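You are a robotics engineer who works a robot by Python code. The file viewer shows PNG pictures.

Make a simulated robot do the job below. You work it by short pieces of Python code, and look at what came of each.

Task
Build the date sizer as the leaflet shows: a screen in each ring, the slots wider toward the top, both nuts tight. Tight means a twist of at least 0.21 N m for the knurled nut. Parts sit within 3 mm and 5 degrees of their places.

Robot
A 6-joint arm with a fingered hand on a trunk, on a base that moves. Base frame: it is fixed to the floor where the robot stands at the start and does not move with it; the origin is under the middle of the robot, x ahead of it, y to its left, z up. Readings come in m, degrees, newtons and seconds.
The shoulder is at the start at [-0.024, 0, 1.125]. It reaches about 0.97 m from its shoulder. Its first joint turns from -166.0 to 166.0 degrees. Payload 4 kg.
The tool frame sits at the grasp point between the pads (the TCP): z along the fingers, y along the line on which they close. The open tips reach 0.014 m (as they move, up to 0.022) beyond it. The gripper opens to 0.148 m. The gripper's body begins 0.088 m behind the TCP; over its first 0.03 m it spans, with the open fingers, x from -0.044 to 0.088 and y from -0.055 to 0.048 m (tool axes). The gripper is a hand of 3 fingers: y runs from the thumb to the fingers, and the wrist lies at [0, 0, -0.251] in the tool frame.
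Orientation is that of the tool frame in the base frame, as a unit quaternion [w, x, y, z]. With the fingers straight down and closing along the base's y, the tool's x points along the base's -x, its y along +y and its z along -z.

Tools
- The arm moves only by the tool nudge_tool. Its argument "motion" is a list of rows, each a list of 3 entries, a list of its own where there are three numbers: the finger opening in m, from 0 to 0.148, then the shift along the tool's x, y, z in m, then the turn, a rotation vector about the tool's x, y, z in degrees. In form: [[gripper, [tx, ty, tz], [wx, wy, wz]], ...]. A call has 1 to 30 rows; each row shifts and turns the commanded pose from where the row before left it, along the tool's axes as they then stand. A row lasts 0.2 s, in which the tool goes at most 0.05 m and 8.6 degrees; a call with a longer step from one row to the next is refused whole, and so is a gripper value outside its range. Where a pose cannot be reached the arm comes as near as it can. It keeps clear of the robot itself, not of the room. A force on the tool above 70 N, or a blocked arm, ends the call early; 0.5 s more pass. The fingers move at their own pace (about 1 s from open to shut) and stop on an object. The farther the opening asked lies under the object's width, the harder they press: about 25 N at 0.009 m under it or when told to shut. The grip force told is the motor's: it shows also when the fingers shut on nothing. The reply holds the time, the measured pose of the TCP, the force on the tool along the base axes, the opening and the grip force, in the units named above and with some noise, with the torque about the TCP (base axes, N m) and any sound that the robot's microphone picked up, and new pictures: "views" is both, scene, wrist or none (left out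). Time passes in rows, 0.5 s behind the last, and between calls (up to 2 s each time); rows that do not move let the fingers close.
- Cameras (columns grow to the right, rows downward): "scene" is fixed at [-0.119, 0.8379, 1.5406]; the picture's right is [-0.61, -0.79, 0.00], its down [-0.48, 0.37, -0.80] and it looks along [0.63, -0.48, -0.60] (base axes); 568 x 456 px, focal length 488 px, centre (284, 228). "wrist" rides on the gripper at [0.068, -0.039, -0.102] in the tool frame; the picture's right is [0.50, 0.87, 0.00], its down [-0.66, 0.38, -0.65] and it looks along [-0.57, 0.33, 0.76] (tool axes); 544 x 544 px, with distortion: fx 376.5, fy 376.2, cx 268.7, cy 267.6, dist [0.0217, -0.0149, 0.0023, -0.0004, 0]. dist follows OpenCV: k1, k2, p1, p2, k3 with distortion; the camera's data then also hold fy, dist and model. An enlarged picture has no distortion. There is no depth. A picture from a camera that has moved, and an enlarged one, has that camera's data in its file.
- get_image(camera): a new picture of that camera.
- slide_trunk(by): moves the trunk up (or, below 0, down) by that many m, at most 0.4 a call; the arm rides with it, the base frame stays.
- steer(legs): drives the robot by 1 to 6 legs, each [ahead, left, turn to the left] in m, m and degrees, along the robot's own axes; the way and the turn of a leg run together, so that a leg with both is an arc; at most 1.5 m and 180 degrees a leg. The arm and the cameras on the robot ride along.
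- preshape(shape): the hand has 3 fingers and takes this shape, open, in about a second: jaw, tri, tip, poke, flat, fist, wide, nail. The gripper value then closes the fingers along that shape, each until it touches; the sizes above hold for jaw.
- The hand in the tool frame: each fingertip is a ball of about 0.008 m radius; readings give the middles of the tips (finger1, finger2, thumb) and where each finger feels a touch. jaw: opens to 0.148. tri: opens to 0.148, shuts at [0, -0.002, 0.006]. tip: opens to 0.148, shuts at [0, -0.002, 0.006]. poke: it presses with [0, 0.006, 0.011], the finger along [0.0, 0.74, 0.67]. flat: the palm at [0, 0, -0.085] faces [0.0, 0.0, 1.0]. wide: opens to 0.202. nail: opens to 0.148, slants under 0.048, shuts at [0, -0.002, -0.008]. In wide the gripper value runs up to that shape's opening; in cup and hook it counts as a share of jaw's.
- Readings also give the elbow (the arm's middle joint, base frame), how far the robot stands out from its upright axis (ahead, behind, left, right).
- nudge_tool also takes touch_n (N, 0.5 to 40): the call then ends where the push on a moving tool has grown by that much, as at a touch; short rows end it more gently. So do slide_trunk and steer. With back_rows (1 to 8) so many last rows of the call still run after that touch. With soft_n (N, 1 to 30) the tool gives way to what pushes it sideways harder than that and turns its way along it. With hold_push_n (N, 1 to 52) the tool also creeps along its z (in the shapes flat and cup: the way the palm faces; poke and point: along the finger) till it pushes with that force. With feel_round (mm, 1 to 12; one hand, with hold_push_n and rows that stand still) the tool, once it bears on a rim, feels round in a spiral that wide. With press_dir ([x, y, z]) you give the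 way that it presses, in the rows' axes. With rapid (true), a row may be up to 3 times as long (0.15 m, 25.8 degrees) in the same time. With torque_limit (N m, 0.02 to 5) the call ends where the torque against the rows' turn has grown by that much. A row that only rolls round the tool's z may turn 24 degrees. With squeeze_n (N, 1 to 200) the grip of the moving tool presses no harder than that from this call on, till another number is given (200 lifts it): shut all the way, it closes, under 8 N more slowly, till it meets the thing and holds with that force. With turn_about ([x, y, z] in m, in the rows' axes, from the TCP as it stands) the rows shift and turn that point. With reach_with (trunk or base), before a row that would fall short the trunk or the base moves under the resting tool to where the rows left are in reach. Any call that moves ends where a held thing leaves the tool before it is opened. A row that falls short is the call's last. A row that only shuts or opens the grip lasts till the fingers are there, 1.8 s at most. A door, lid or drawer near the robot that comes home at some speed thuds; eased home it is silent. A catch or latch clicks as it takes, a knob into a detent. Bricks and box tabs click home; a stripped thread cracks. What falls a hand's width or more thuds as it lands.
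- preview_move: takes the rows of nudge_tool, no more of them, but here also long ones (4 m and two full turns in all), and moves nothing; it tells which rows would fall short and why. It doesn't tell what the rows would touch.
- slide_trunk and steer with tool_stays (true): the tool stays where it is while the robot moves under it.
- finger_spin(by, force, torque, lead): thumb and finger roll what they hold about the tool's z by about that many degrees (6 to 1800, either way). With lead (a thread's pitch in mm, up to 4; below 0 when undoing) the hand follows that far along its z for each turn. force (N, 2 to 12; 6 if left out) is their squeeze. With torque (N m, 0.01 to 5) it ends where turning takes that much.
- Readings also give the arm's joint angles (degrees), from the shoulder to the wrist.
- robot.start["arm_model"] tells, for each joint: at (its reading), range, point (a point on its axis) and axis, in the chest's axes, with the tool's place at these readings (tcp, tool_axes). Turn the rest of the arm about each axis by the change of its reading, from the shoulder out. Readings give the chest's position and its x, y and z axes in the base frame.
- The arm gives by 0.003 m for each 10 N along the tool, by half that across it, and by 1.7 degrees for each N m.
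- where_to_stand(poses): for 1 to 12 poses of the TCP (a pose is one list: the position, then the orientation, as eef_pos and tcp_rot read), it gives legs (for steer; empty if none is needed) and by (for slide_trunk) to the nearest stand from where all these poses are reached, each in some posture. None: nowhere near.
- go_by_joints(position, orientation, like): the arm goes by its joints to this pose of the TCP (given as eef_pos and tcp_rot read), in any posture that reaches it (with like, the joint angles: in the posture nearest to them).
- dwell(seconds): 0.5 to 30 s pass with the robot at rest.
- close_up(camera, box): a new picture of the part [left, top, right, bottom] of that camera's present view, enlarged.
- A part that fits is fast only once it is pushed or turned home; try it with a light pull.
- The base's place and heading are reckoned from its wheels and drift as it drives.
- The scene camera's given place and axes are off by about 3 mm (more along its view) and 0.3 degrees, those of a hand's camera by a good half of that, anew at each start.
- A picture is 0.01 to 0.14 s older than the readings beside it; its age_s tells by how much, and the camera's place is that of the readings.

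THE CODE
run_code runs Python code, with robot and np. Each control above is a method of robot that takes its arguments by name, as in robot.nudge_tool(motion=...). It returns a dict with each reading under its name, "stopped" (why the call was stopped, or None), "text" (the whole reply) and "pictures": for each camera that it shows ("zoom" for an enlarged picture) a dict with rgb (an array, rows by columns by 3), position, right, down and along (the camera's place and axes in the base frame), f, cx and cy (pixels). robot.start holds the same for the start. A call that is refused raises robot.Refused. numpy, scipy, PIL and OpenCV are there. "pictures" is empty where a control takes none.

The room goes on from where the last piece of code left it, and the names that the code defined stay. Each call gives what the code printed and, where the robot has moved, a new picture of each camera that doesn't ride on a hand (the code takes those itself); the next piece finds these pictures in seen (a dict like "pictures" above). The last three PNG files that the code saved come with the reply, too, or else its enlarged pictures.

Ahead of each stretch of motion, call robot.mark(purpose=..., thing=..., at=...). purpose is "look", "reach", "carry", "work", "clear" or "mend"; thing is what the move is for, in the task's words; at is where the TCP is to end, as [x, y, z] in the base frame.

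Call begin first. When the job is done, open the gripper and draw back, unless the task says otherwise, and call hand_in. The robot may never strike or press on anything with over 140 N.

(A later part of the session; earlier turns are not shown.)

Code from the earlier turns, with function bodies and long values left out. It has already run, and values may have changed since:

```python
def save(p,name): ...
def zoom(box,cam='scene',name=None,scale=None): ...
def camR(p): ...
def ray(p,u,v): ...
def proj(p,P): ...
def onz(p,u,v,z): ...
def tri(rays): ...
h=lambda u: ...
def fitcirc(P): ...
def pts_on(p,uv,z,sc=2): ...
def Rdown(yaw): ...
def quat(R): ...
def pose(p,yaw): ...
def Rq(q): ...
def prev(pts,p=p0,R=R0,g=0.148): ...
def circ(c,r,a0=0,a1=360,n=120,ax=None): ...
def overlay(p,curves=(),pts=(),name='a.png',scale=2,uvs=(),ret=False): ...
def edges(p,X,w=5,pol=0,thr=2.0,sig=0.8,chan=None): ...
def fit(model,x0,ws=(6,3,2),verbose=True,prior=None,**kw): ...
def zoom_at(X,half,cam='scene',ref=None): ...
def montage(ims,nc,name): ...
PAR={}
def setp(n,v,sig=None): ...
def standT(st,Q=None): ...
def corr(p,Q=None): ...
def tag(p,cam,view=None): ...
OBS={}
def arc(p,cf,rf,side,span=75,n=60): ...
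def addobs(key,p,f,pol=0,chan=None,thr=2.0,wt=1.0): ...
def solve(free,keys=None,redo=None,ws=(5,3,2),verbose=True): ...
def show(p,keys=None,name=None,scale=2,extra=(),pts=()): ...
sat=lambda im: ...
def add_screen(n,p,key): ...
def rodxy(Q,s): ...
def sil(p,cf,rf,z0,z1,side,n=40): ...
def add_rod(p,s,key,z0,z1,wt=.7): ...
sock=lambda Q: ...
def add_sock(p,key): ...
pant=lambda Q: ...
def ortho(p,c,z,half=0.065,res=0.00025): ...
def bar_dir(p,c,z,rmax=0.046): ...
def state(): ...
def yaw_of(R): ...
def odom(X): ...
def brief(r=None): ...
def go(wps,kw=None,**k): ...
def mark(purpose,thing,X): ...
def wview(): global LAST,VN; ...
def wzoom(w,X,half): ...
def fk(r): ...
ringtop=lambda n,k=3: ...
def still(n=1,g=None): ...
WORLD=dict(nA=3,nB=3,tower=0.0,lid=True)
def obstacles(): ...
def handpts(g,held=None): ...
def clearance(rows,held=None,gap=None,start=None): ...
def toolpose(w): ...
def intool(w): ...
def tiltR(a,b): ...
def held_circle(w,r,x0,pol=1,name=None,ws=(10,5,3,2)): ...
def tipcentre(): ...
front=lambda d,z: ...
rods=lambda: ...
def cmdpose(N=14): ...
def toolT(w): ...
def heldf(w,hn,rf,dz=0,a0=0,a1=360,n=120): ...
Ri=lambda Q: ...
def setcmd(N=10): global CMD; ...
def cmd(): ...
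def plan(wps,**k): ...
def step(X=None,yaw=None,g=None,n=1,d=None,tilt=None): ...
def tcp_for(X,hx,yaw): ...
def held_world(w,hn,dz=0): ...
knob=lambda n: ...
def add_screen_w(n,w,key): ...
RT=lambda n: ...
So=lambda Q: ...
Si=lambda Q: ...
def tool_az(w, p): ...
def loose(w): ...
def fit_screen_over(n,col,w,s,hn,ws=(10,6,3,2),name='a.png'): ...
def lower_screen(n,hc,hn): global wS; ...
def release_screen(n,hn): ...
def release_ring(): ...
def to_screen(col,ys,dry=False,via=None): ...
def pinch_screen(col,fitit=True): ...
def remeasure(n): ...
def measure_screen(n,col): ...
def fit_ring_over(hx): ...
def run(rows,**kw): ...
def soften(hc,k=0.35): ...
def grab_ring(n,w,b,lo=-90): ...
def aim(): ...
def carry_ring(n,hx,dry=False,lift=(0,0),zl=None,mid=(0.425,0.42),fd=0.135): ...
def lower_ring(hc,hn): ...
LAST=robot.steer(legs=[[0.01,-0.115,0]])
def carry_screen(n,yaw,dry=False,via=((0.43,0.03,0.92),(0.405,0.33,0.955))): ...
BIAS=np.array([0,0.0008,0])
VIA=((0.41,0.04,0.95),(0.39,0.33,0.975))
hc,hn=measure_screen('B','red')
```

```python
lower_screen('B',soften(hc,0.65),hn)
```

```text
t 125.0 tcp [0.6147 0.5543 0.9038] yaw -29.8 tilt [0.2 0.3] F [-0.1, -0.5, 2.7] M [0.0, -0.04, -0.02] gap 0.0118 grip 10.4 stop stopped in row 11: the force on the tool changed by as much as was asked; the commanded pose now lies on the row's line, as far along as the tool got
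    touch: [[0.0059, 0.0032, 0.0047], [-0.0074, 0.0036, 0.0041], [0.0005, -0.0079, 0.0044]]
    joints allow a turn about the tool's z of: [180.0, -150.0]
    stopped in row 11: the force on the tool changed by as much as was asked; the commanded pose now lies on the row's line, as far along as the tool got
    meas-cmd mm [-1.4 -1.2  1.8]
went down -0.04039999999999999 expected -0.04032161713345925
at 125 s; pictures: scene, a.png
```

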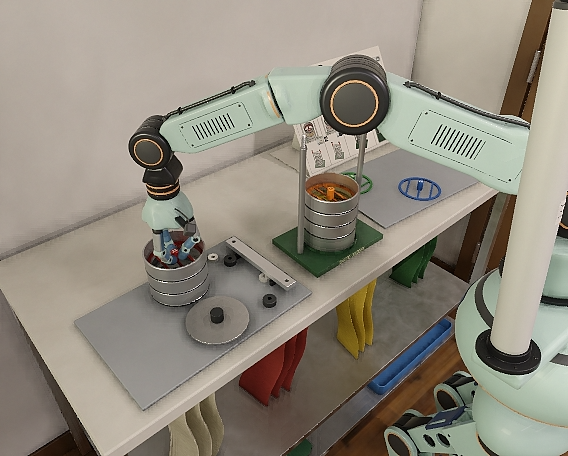

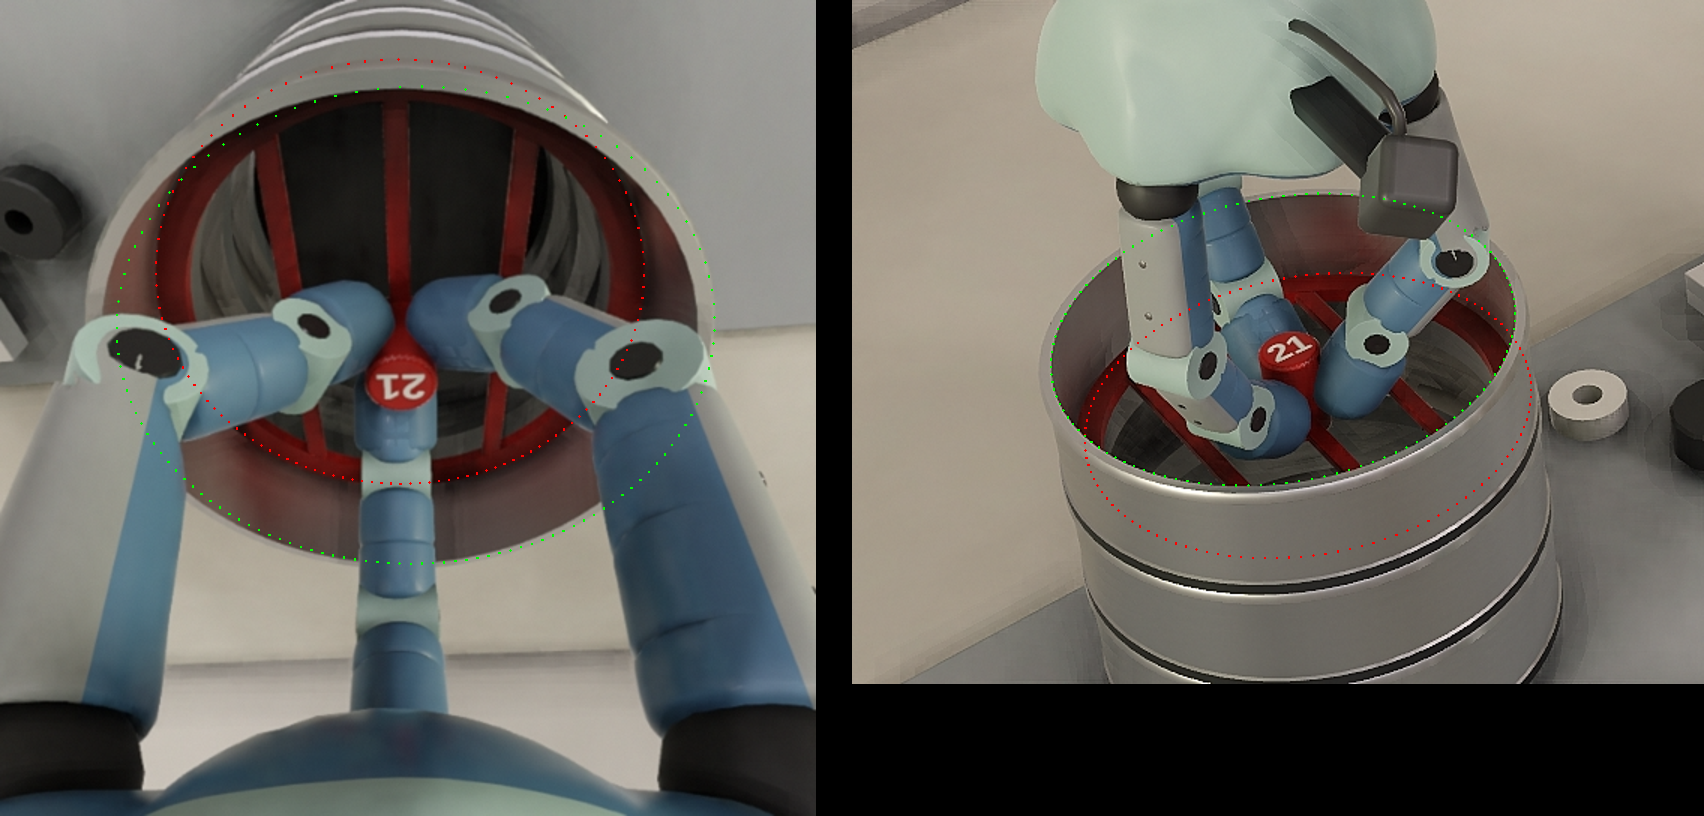

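```python
BIAS=np.array([-0.001,0.0022,0])
def release_screen(n,hn):
    a=RT(n); p,_=cmd(); dz=a[2]+0.027-p[2]
    mark('reach','ring with its screen',(a[0],a[1],a[2]-.006))
    e=a[:2]-p[:2]-BIAS[:2]
    run(still(1,0.035)+step(d=[0,0,dz*.3],g=0.05)+step(d=[e[0]/2,e[1]/2,dz*.45],g=0.07)+step(d=[e[0]/2,e[1]/2,dz*.25],g=0.09)+still(1,0.146))
    w=wview(); s=tag(zoom_at(a,44),'scene'); k=WORLD['n'+n]; loose(w)
    ks=['r_w','r_s']; addobs('r_w',w,arc(w,ringtop(n,k),Ri,'all'),1); addobs('r_s',s,arc(s,ringtop(n,k),Ri,'all'),1)
    solve([w['view'],n],keys=ks,ws=(9,5,3,2)); print('view',PAR[w['view']])
    b,im=bar_dir(corr(w),PAR[n],a[2]-0.028,0.035); print('bars',b)
    ex=[circ(RT(n)-[0,0,.028],.0514),circ(RT(n)-[0,0,.0062],.008,n=30)]
    montage([show(w,ks,scale=1.5,extra=ex),show(s,ks,scale=1.5,extra=ex)],2,'b.png')
    for q in ks: del OBS[q]
    return w,b
w,b=release_screen('B',hn)
```

```text
t 127.7 tcp [0.6183 0.5519 0.9416] yaw -29.8 tilt [0.2 0.3] F [0.6, 0.2, -0.8] M [-0.01, -0.02, -0.01] gap 0.1448 grip 0.0 stop None
    joints allow a turn about the tool's z of: [180.0, -150.0]
    meas-cmd mm [ 0.  -1.1  0.8]
r_w:120/0.07 r_s:94/0.08
  B [0.6173 0.5553] +- [0.14 0.14]
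view [-0.0003  0.0019  0.001   0.0007 -0.0004  0.0003]
bars 3.0
at 128 s; pictures: scene, b.png
```

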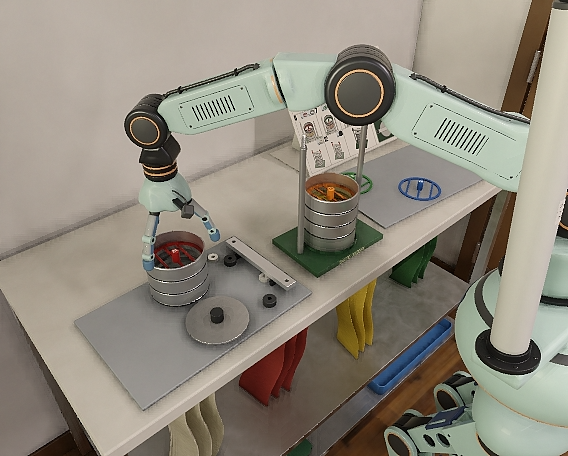

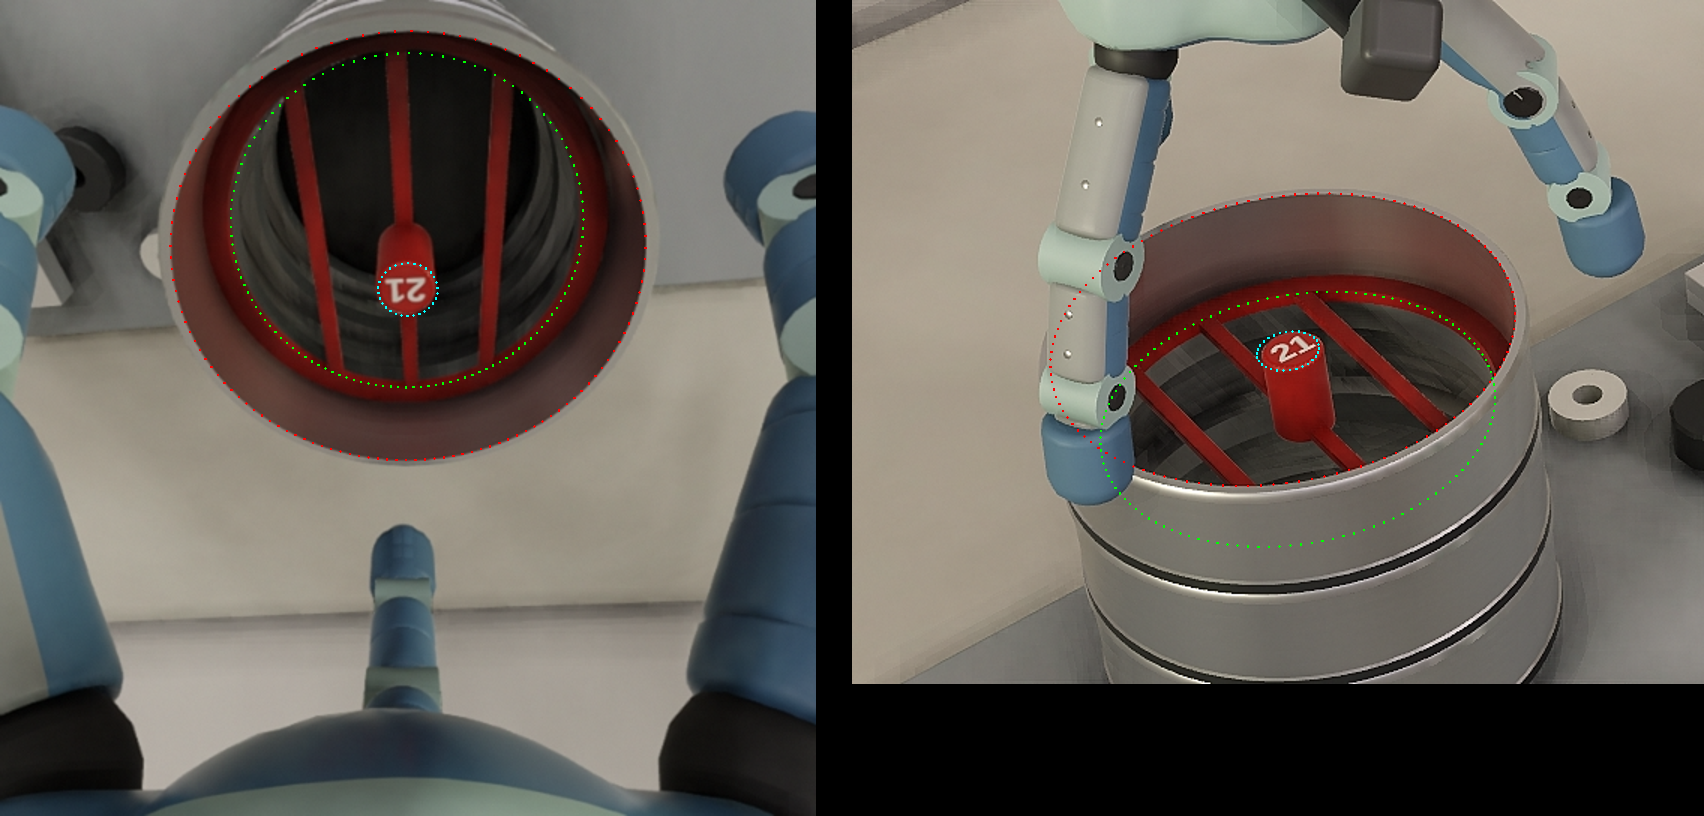

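```python
hx=grab_ring('B',w,b)
carry_ring('B',hx,dry=True,zl=0.955,mid=(0.415,0.37))
```

```text
yaw -27.0
{'B': 0.002}
t 130.5 tcp [0.6166 0.553  0.9071] yaw -27.0 tilt [-0.2   0.16] F [0.0, 0.1, 0.4] M [-0.03, 0.07, 0.01] gap 0.1199 grip 15.1 stop None
    mean force: [0.63, -0.11, 0.24]
    touch: [[0.0547, 0.0309, 0.0057], [-0.0533, 0.031, 0.0062], [-0.0003, -0.0609, 0.0054]]
    joints allow a turn about the tool's z of: [190.0, -150.0]
    meas-cmd mm [-1.  -0.4 -0.2]
[[0.0602, 0.0338, 0.0063], [-0.0576, 0.0326, 0.0056], [0.0007, -0.066, 0.0065]] (array([0.0016, 0.0011]), np.float64(0.06709036547873633))
fit [-0.0005  0.0002 -0.0057 -0.0008 -0.0012] n 198 inl 198 med 0.06
  tilt deg [-0.0487 -0.0671]
21 {'rodL': 0.02, 'rodR': 0.021, 'B': 0.004, 'tower': 0.005} every row is in reach
fingertips at the last pose, as now bent (base frame): [[0.509, 0.249, 0.993], [0.613, 0.193, 0.993], [0.516, 0.132, 0.992]]
at 131 s; pictures: scene, a.png
```

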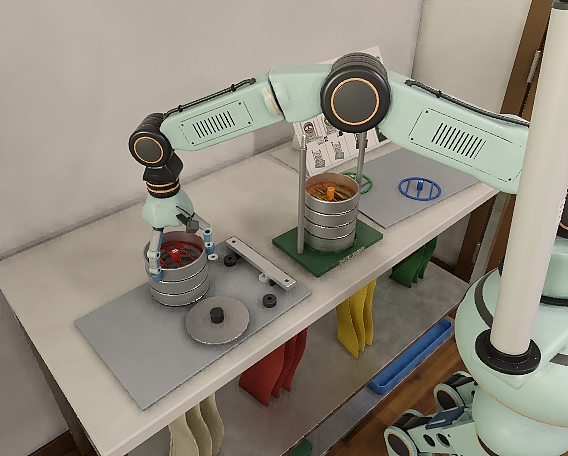

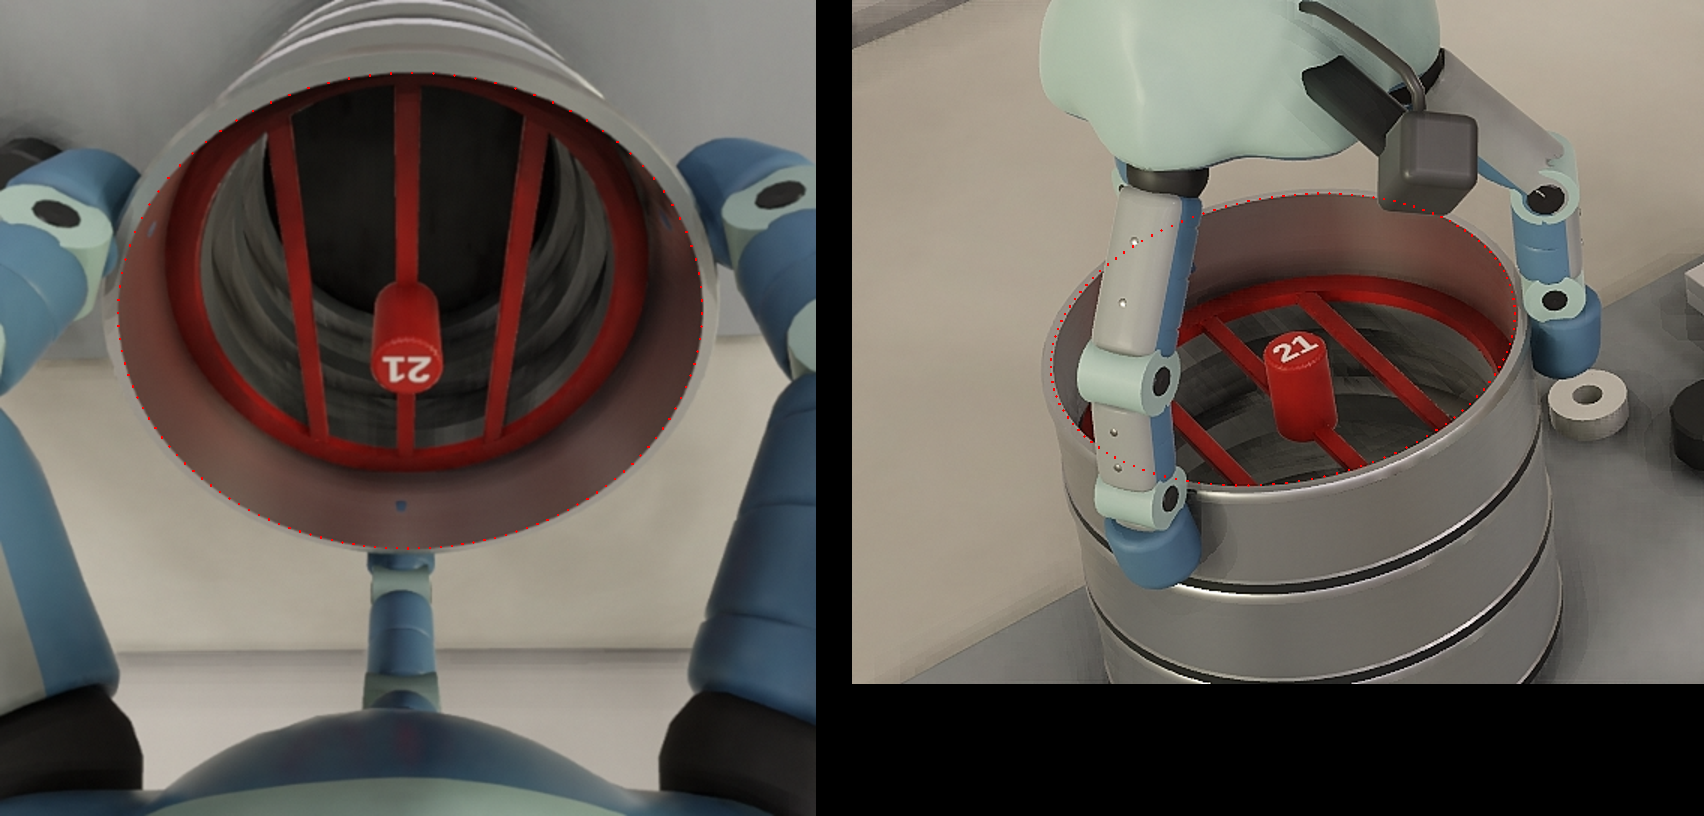

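```python
carry_ring('B',hx,zl=0.96,mid=(0.415,0.37)); hc,hn=fit_ring_over(hx)
```

```text
21 {'rodL': 0.02, 'rodR': 0.021, 'B': 0.004, 'tower': 0.005} every row is in reach
fingertips at the last pose, as now bent (base frame): [[0.509, 0.249, 0.993], [0.613, 0.193, 0.993], [0.516, 0.132, 0.992]]
t 134.8 tcp [0.5501 0.1927 1.    ] yaw -27.5 tilt [-0.25 -0.06] F [0.2, 0.1, -1.4] M [-0.02, -0.01, 0.0] gap 0.1185 grip 15.0 stop None
    touch: [[0.0556, 0.0299, 0.0061], [-0.0528, 0.0299, 0.0065], [0.0011, -0.061, 0.0047]]
    joints allow a turn about the tool's z of: [210.0, -120.0]
    meas-cmd mm [ 1.1 -0.3  1.6]
[[0.0602, 0.0328, 0.0062], [-0.0565, 0.0314, 0.0062], [0.0007, -0.066, 0.0065]]
h45w:194/0.07 h45s:140/0.11
  h45 [-0.0003 -0.0002 -0.0056 -0.0039 -0.0009] +- [0.04 0.05 0.07 1.56 1.64]
view [ 0.0004  0.0012  0.0002  0.0006 -0.0008  0.0002] ring bottom [0.5512 0.1935 0.9643] tilt [ 0.1227 -0.229 ] offset mm [ 1.7047 -0.2006  8.2438]
at 135 s; pictures: scene, a.png
```

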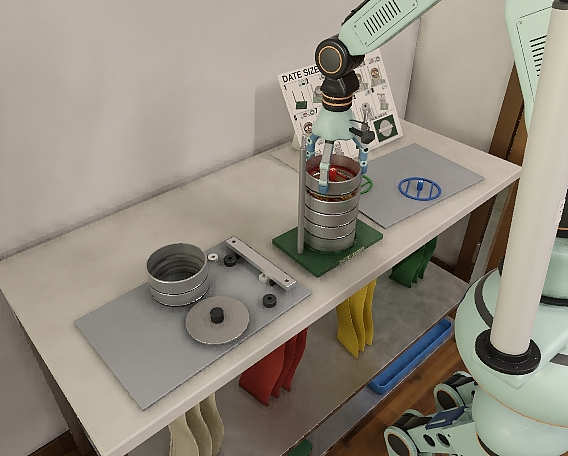

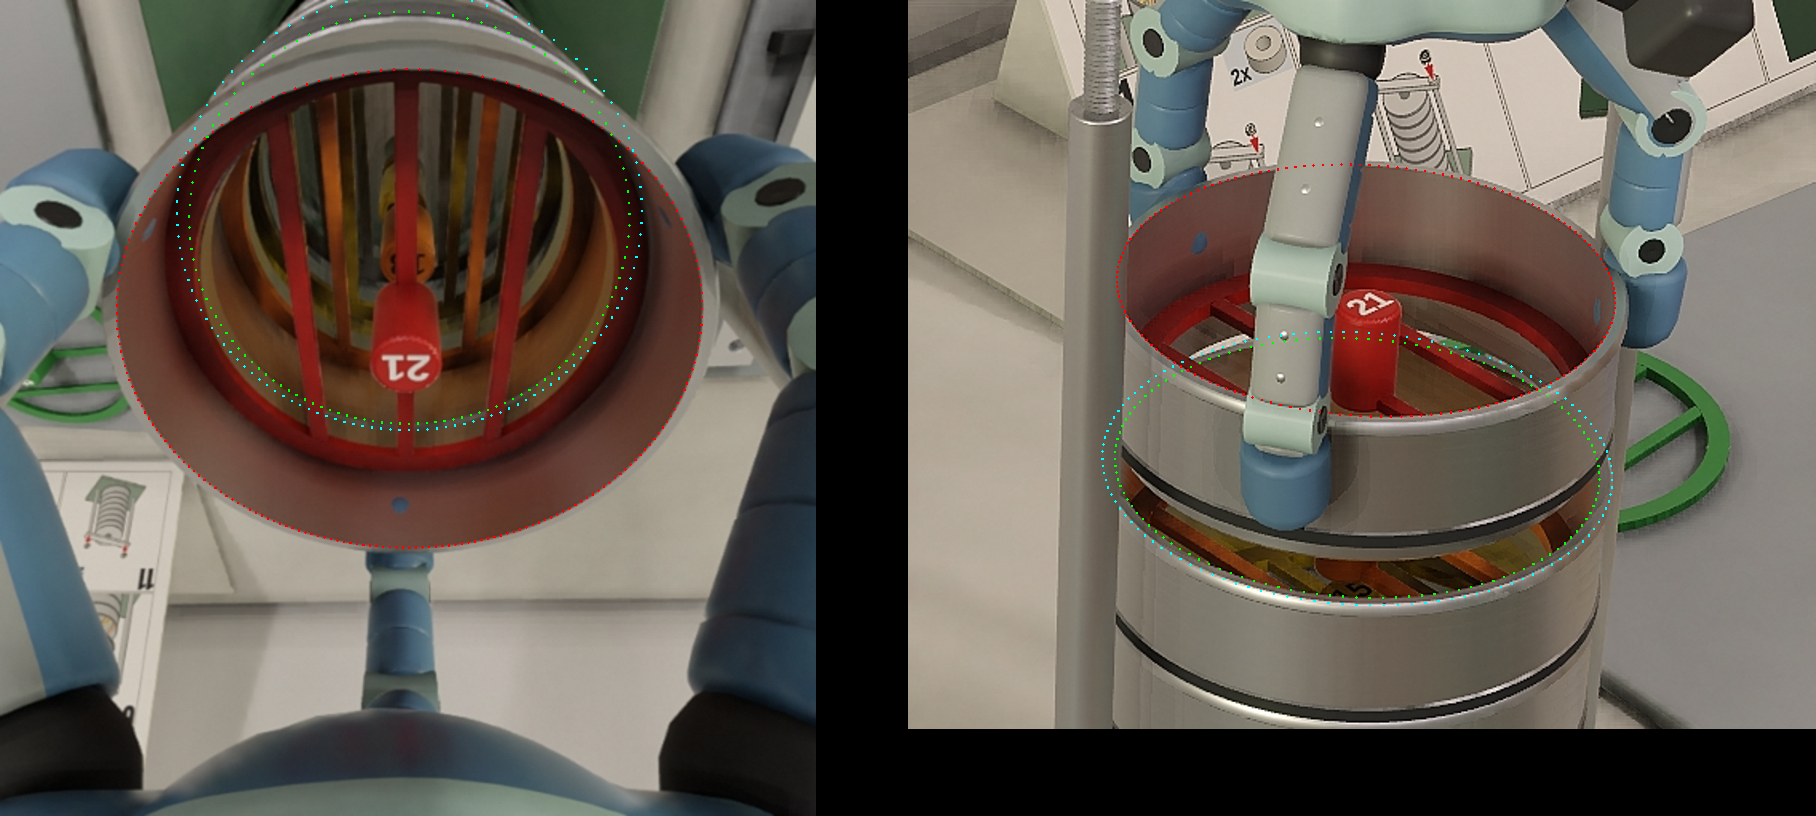

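```python
hx=lower_ring(soften(hc,0.75),hn)
```

```text
t 136.7 tcp [0.5486 0.1911 0.9849] yaw -27.5 tilt [-0.25 -0.06] F [-0.5, 0.2, 0.7] M [-0.05, 0.1, -0.03] gap 0.1186 grip 15.2 stop stopped in row 7: the force on the tool changed by as much as was asked; the commanded pose now lies on the row's line, as far along as the tool got
    touch: [[0.0556, 0.0297, 0.0063], [-0.0534, 0.0296, 0.0059], [0.0004, -0.0609, 0.0046]]
    joints allow a turn about the tool's z of: [210.0, -120.0]
    stopped in row 7: the force on the tool changed by as much as was asked; the commanded pose now lies on the row's line, as far along as the tool got
    meas-cmd mm [ 0.  -0.7  0.6]
went down -0.015100000000000002 expected -0.016243802933531663
fit [-0.     -0.0004 -0.0057 -0.0024 -0.0001] n 193 inl 193 med 0.06
  tilt deg [-0.1386 -0.0033]
rim [0.5482 0.1918 0.9907] step [-0.0013 -0.0019  0.0346]
at 137 s; pictures: scene, a.png
```

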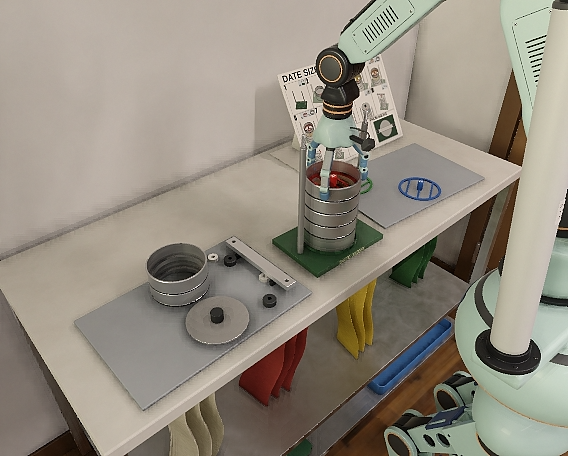

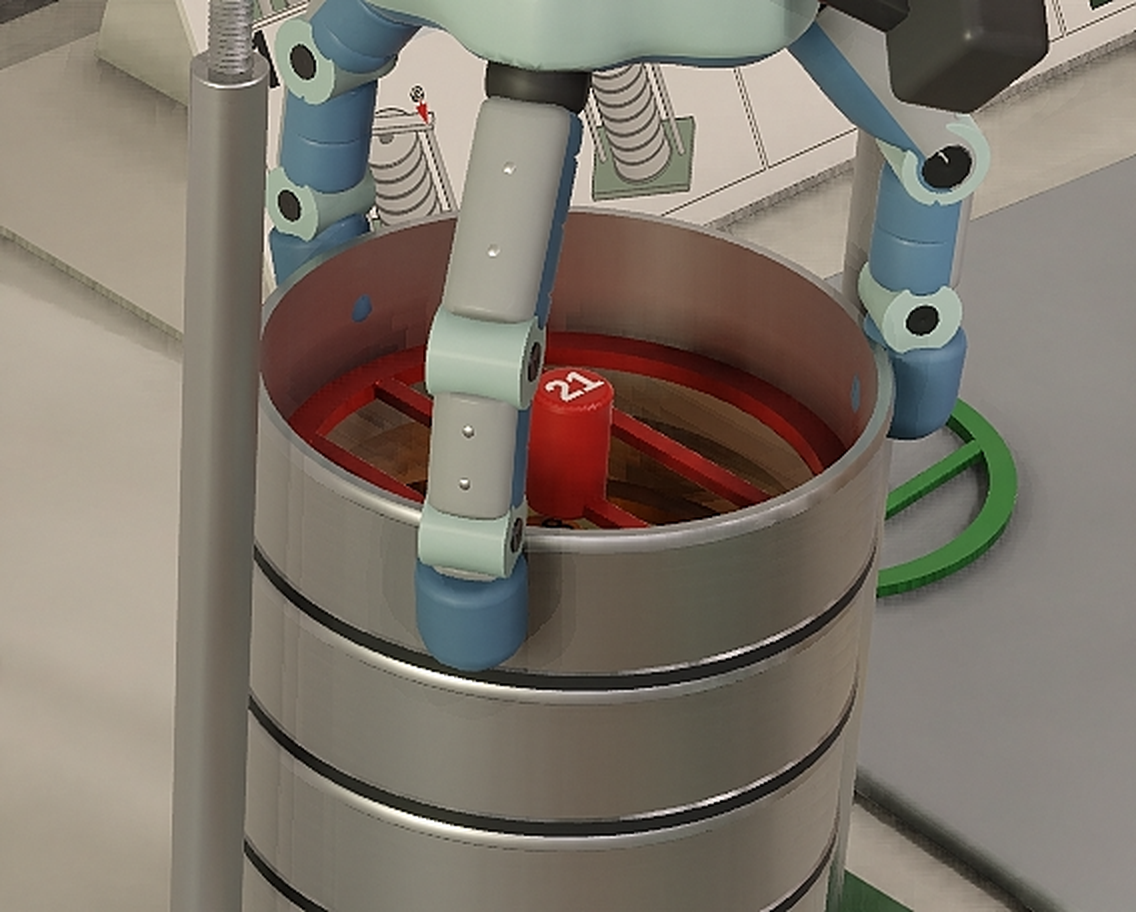

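```python
release_ring()
to_screen('green',62,dry=True,via=(0.455,-0.02,0.96))
```

```text
t 137.8 tcp [0.5487 0.1912 0.9851] yaw -27.5 tilt [-0.28 -0.17] F [0.4, -0.2, -0.5] M [-0.04, 0.02, 0.0] gap 0.1419 grip 0.1 stop None
    mean force: [0.09, -0.07, 0.22]
    joints allow a turn about the tool's z of: [210.0, -120.0]
    meas-cmd mm [ 0.1 -0.6  0.8]
t4w:200/0.06 t4s:180/0.10
  t4 [ 0.5483  0.1928  0.9899 -0.0002 -0.0003] +- [0.45 0.45 0.38 1.5  1.49]
view [ 0.      0.0009 -0.0009  0.0009  0.0003  0.0005] step mm [-1.2114 -0.9272 33.8099] tilt [-0.0095 -0.0183] bars 2.5
20 {'rodL': 0.027, 'rodR': 0.026, 'tower': 0.003} every row is in reach
fingertips at the last pose, as now bent (base frame): [[0.629, -0.074, 0.827], [0.694, 0.047, 0.827], [0.765, -0.07, 0.827]]
at 138 s; pictures: scene, a.png
```

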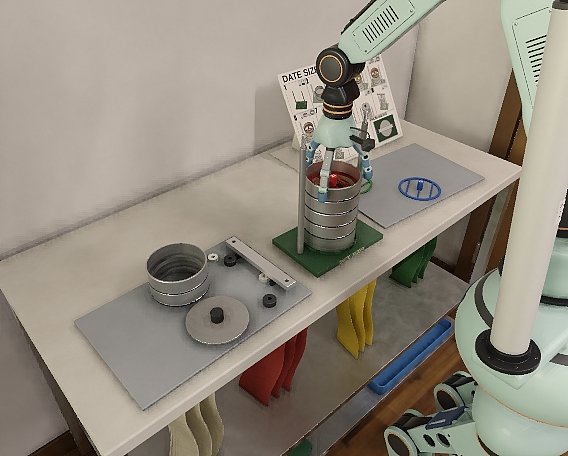

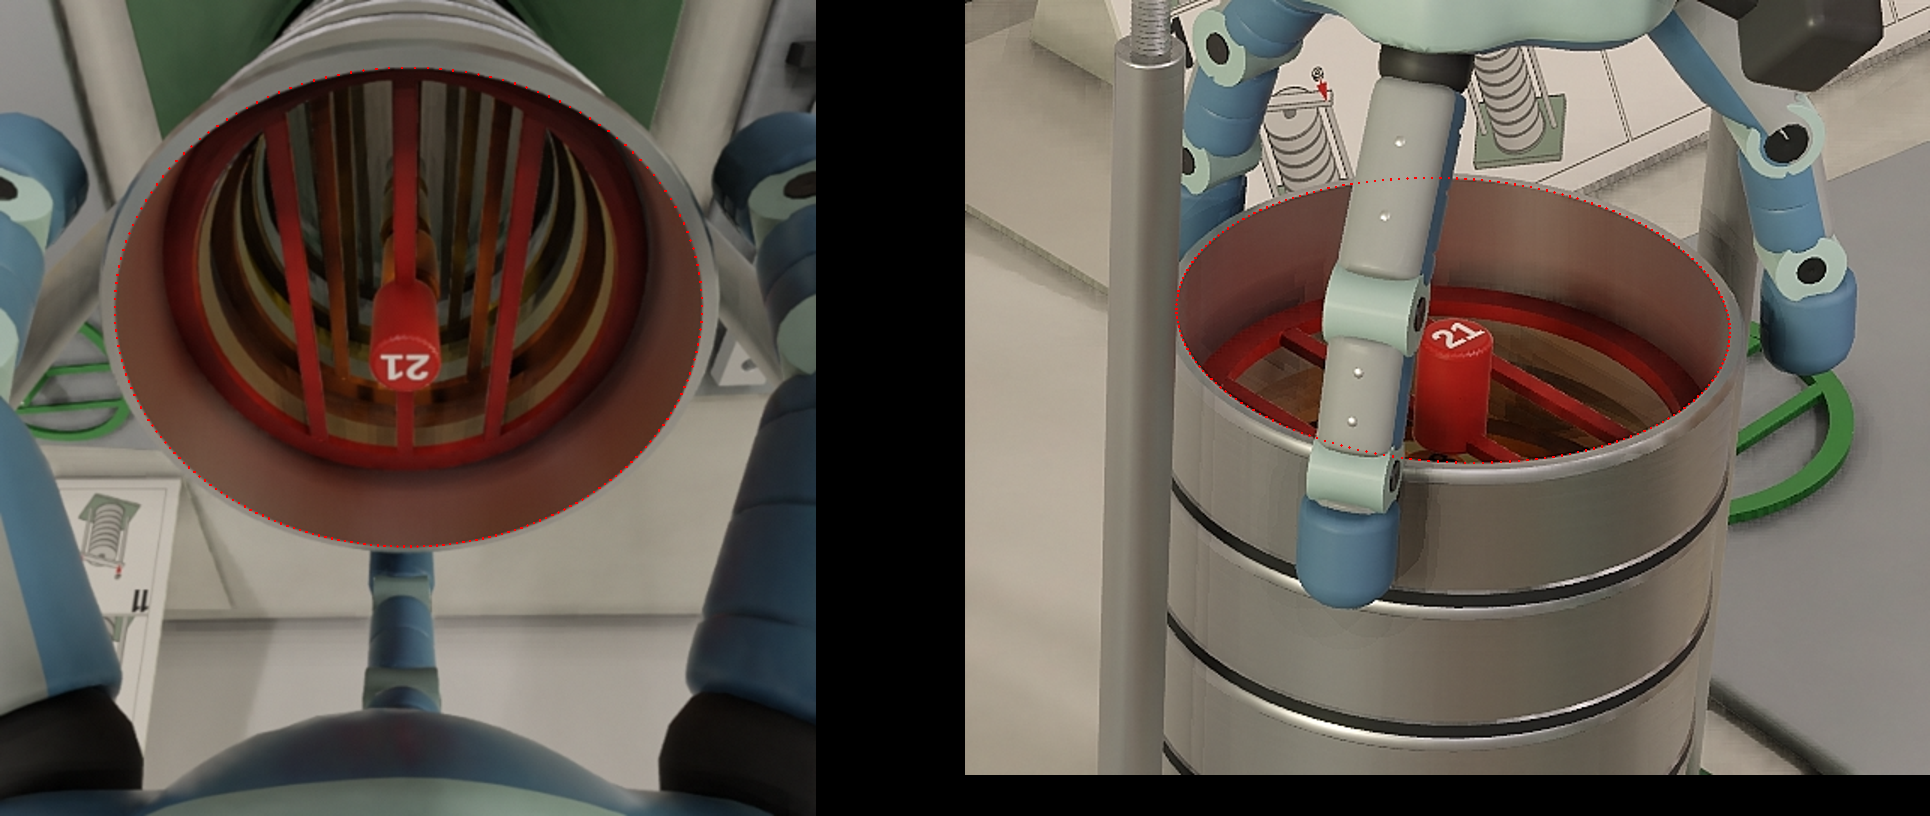

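```python
to_screen('green',62,via=(0.455,-0.02,0.96))
pinch_screen('green')
remeasure('B'); VIA=((0.41,-0.03,0.93),(0.385,0.34,0.95)); carry_screen('B',-34,dry=True,via=VIA)
```

```text
20 {'rodL': 0.027, 'rodR': 0.026, 'tower': 0.003} every row is in reach
fingertips at the last pose, as now bent (base frame): [[0.629, -0.074, 0.827], [0.694, 0.047, 0.827], [0.765, -0.07, 0.827]]
t 142.1 tcp [ 0.6986 -0.0309  0.8337] yaw 61.8 tilt [-0.16  0.04] F [0.2, -0.5, -1.1] M [-0.01, 0.0, 0.01] gap 0.0365 grip 0.0 stop None
    joints allow a turn about the tool's z of: [330.0, 0.0]
    meas-cmd mm [-0.3 -0.3  1.5]
qit:51/0.09 qot:92/0.09
view [ 0.0001 -0.0004 -0.     -0.0008  0.0001 -0.    ]
corr [ 0.0009  0.0016 -0.0055]
t 144.0 tcp [ 0.6994 -0.0283  0.8272] yaw 61.8 tilt [-0.16  0.04] F [-0.6, -0.9, 0.0] M [-0.02, 0.04, -0.01] gap 0.0107 grip 6.8 stop None
    mean force: [0.01, -0.02, 0.33]
    touch: [[0.0085, 0.0036, 0.006], [-0.0056, 0.0039, 0.0061], [0.0006, -0.0072, 0.0064]]
    joints allow a turn about the tool's z of: [330.0, 0.0]
    meas-cmd mm [-0.4  0.6  0.4]
[[0.012, 0.0063, 0.0055], [-0.0116, 0.008, 0.0061], [-0.0003, -0.0128, 0.006]]
rm:120/0.08
  B [0.6171 0.5552] +- [0.12 0.1 ]
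moved mm [-0.2543 -0.0914]
26 {'B': 0.008, 'tower': 0.032} every row is in reach
fingertips at the last pose, as now bent (base frame): [[0.609, 0.564, 0.905], [0.628, 0.551, 0.905], [0.607, 0.541, 0.905]]
at 144 s; pictures: scene, a.png
```

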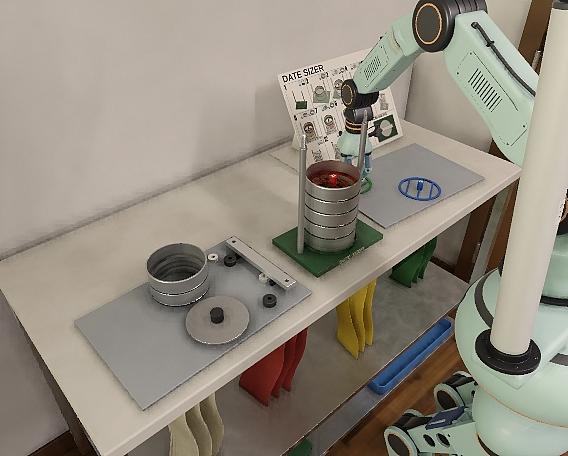

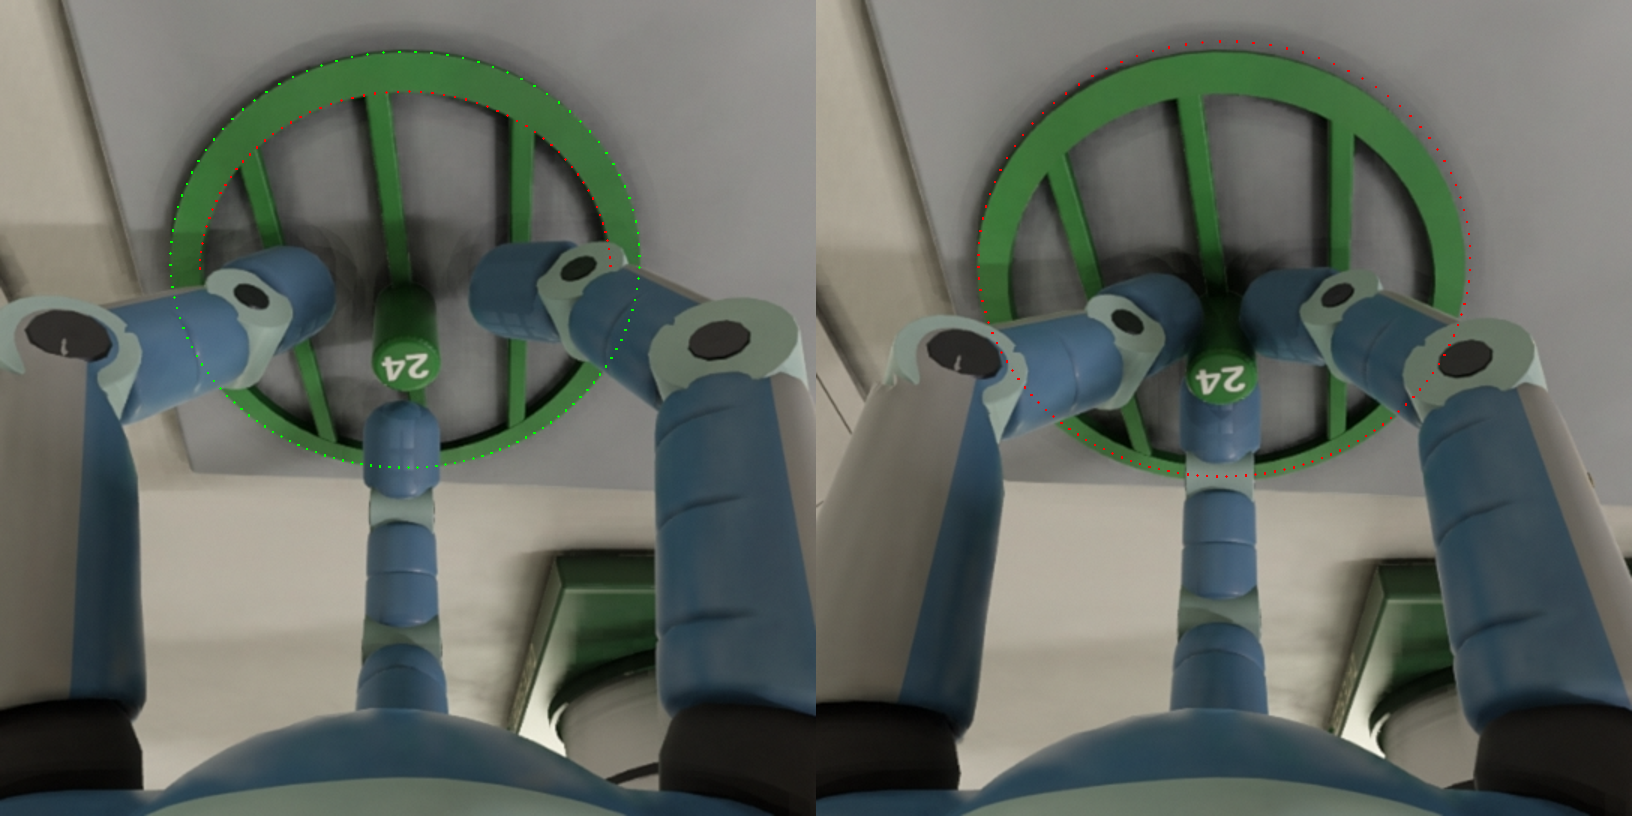

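```python
carry_screen('B',-34,via=VIA)
hc,hn=measure_screen('B','green')
```

```text
26 {'B': 0.008, 'tower': 0.032} every row is in reach
fingertips at the last pose, as now bent (base frame): [[0.609, 0.564, 0.905], [0.628, 0.551, 0.905], [0.607, 0.541, 0.905]]
t 149.5 tcp [0.617 0.553 0.909] yaw -34.1 tilt [-0.18 -0.19] F [0.9, 0.1, 0.1] M [0.01, 0.03, -0.03] gap 0.0111 grip 6.9 stop None
    touch: [[0.0069, 0.0035, 0.0062], [-0.0068, 0.0038, 0.0058], [-0.0004, -0.0071, 0.0058]]
    joints allow a turn about the tool's z of: [180.0, -160.0]
    meas-cmd mm [-0.  -0.3 -1.8]
[[0.0131, 0.0066, 0.0052], [-0.0113, 0.0066, 0.005], [-0.0003, -0.0128, 0.006]]
h50wi:58/0.13 h50wo:44/0.11 h50si:63/0.05 h50so:41/0.18 h50wn:50/0.31 h50wr:54/0.08
  h50 [-0.0017 -0.0009  0.0187 -0.0209 -0.0186] +- [0.07 0.07 0.22 3.38 3.01]
view [-0.0002  0.002   0.0003  0.0012  0.0005  0.0004] screen bottom [0.6178 0.5548 0.8882] tilt [ 0.3047 -1.6533] offset mm [ 0.7706 -0.3611  8.4319]
bars 4.0
at 149 s; pictures: scene, a.png
```

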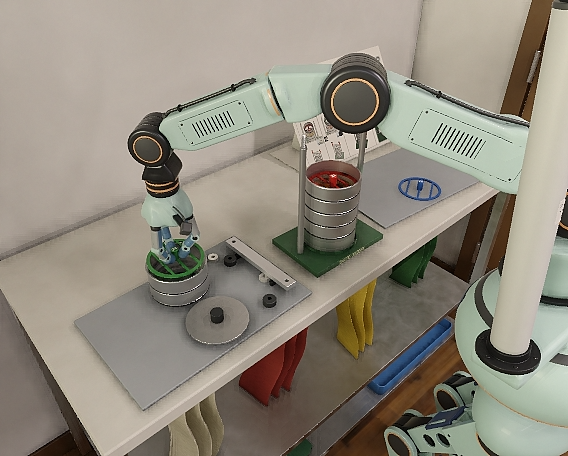

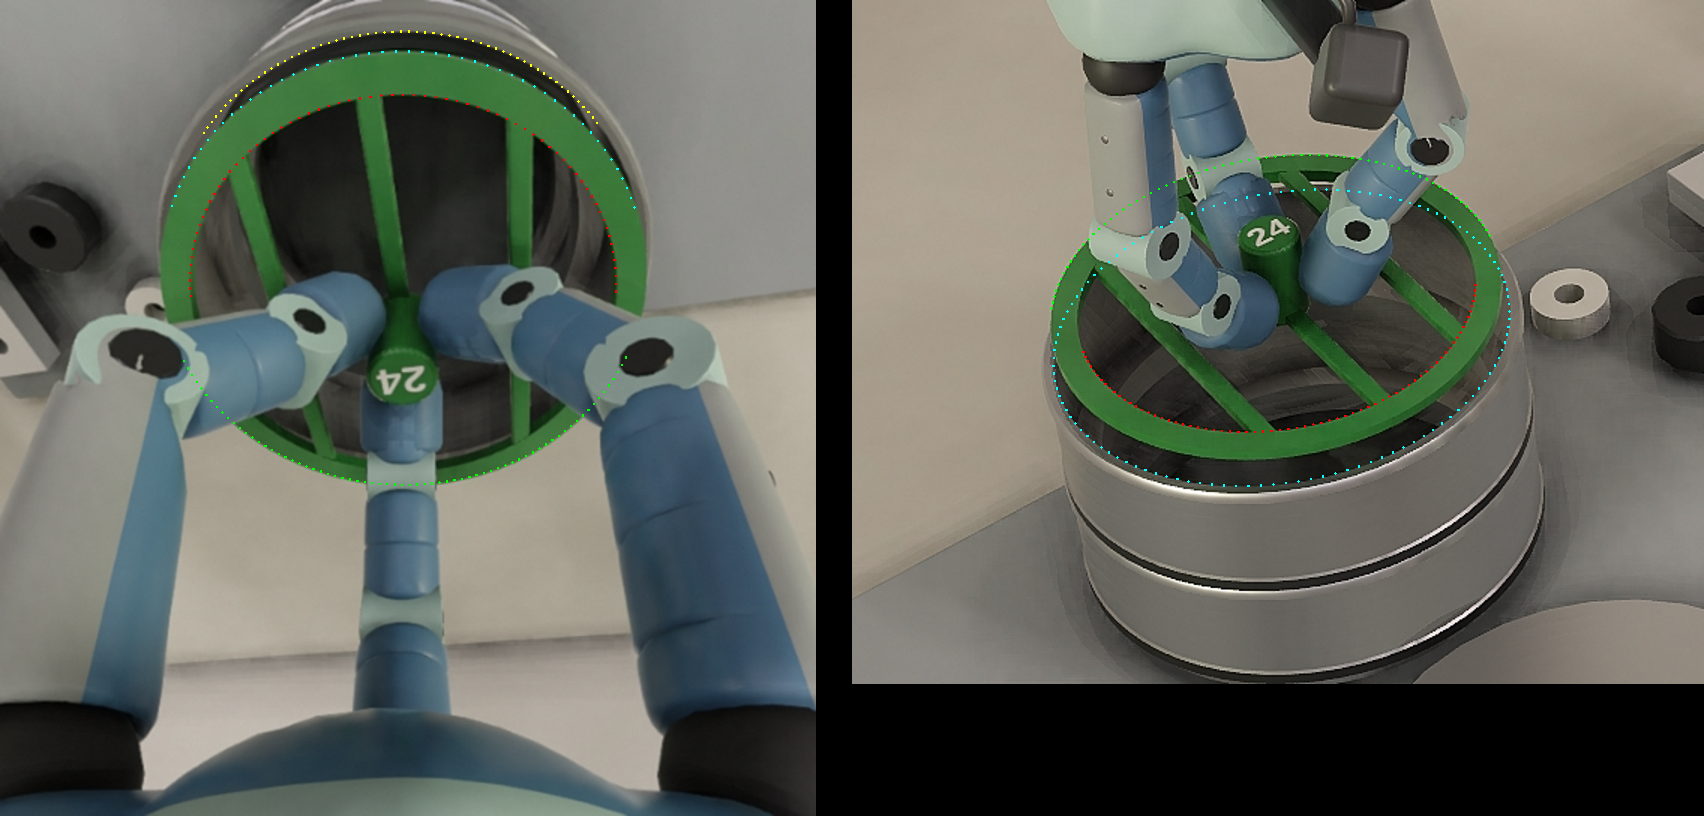

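```python
lower_screen('B',soften(hc,0.7),hn)
depth=RT('B')[2]-(state()[0][2]-PAR[hn][2]-0.003); print('screen bottom under the rim',depth)
if depth>0.028 and LAST['stopped']:
    w,b=release_screen('B',hn)
```

```text
t 152.4 tcp [0.6164 0.5545 0.8707] yaw -34.1 tilt [-0.18 -0.19] F [-0.1, 0.5, -0.4] M [0.0, -0.01, 0.0] gap 0.011 grip 7.9 stop stopped in row 11: the force on the tool changed by as much as was asked; the commanded pose now lies on the row's line, as far along as the tool got
    touch: [[0.0067, 0.0038, 0.0047], [-0.0065, 0.0042, 0.0052], [-0.0001, -0.0084, 0.0047]]
    joints allow a turn about the tool's z of: [180.0, -160.0]
    stopped in row 11: the force on the tool changed by as much as was asked; the commanded pose now lies on the row's line, as far along as the tool got
    meas-cmd mm [0.5 1.  0.7]
went down -0.0383 expected -0.03943192903374912
screen bottom under the rim 0.030756740889920087
t 155.2 tcp [0.6187 0.5532 0.9067] yaw -34.1 tilt [-0.18 -0.19] F [0.0, 0.9, 0.0] M [-0.01, -0.02, 0.01] gap 0.1459 grip 0.0 stop None
    joints allow a turn about the tool's z of: [180.0, -160.0]
    meas-cmd mm [ 0.7  0.2 -0.1]
r_w:120/0.06 r_s:95/0.08
  B [0.617  0.5551] +- [0.13 0.13]
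view [-0.001   0.003   0.0011  0.0012 -0.0002  0.0005]
bars 1.0
at 155 s; pictures: scene, a.png, b.png
```

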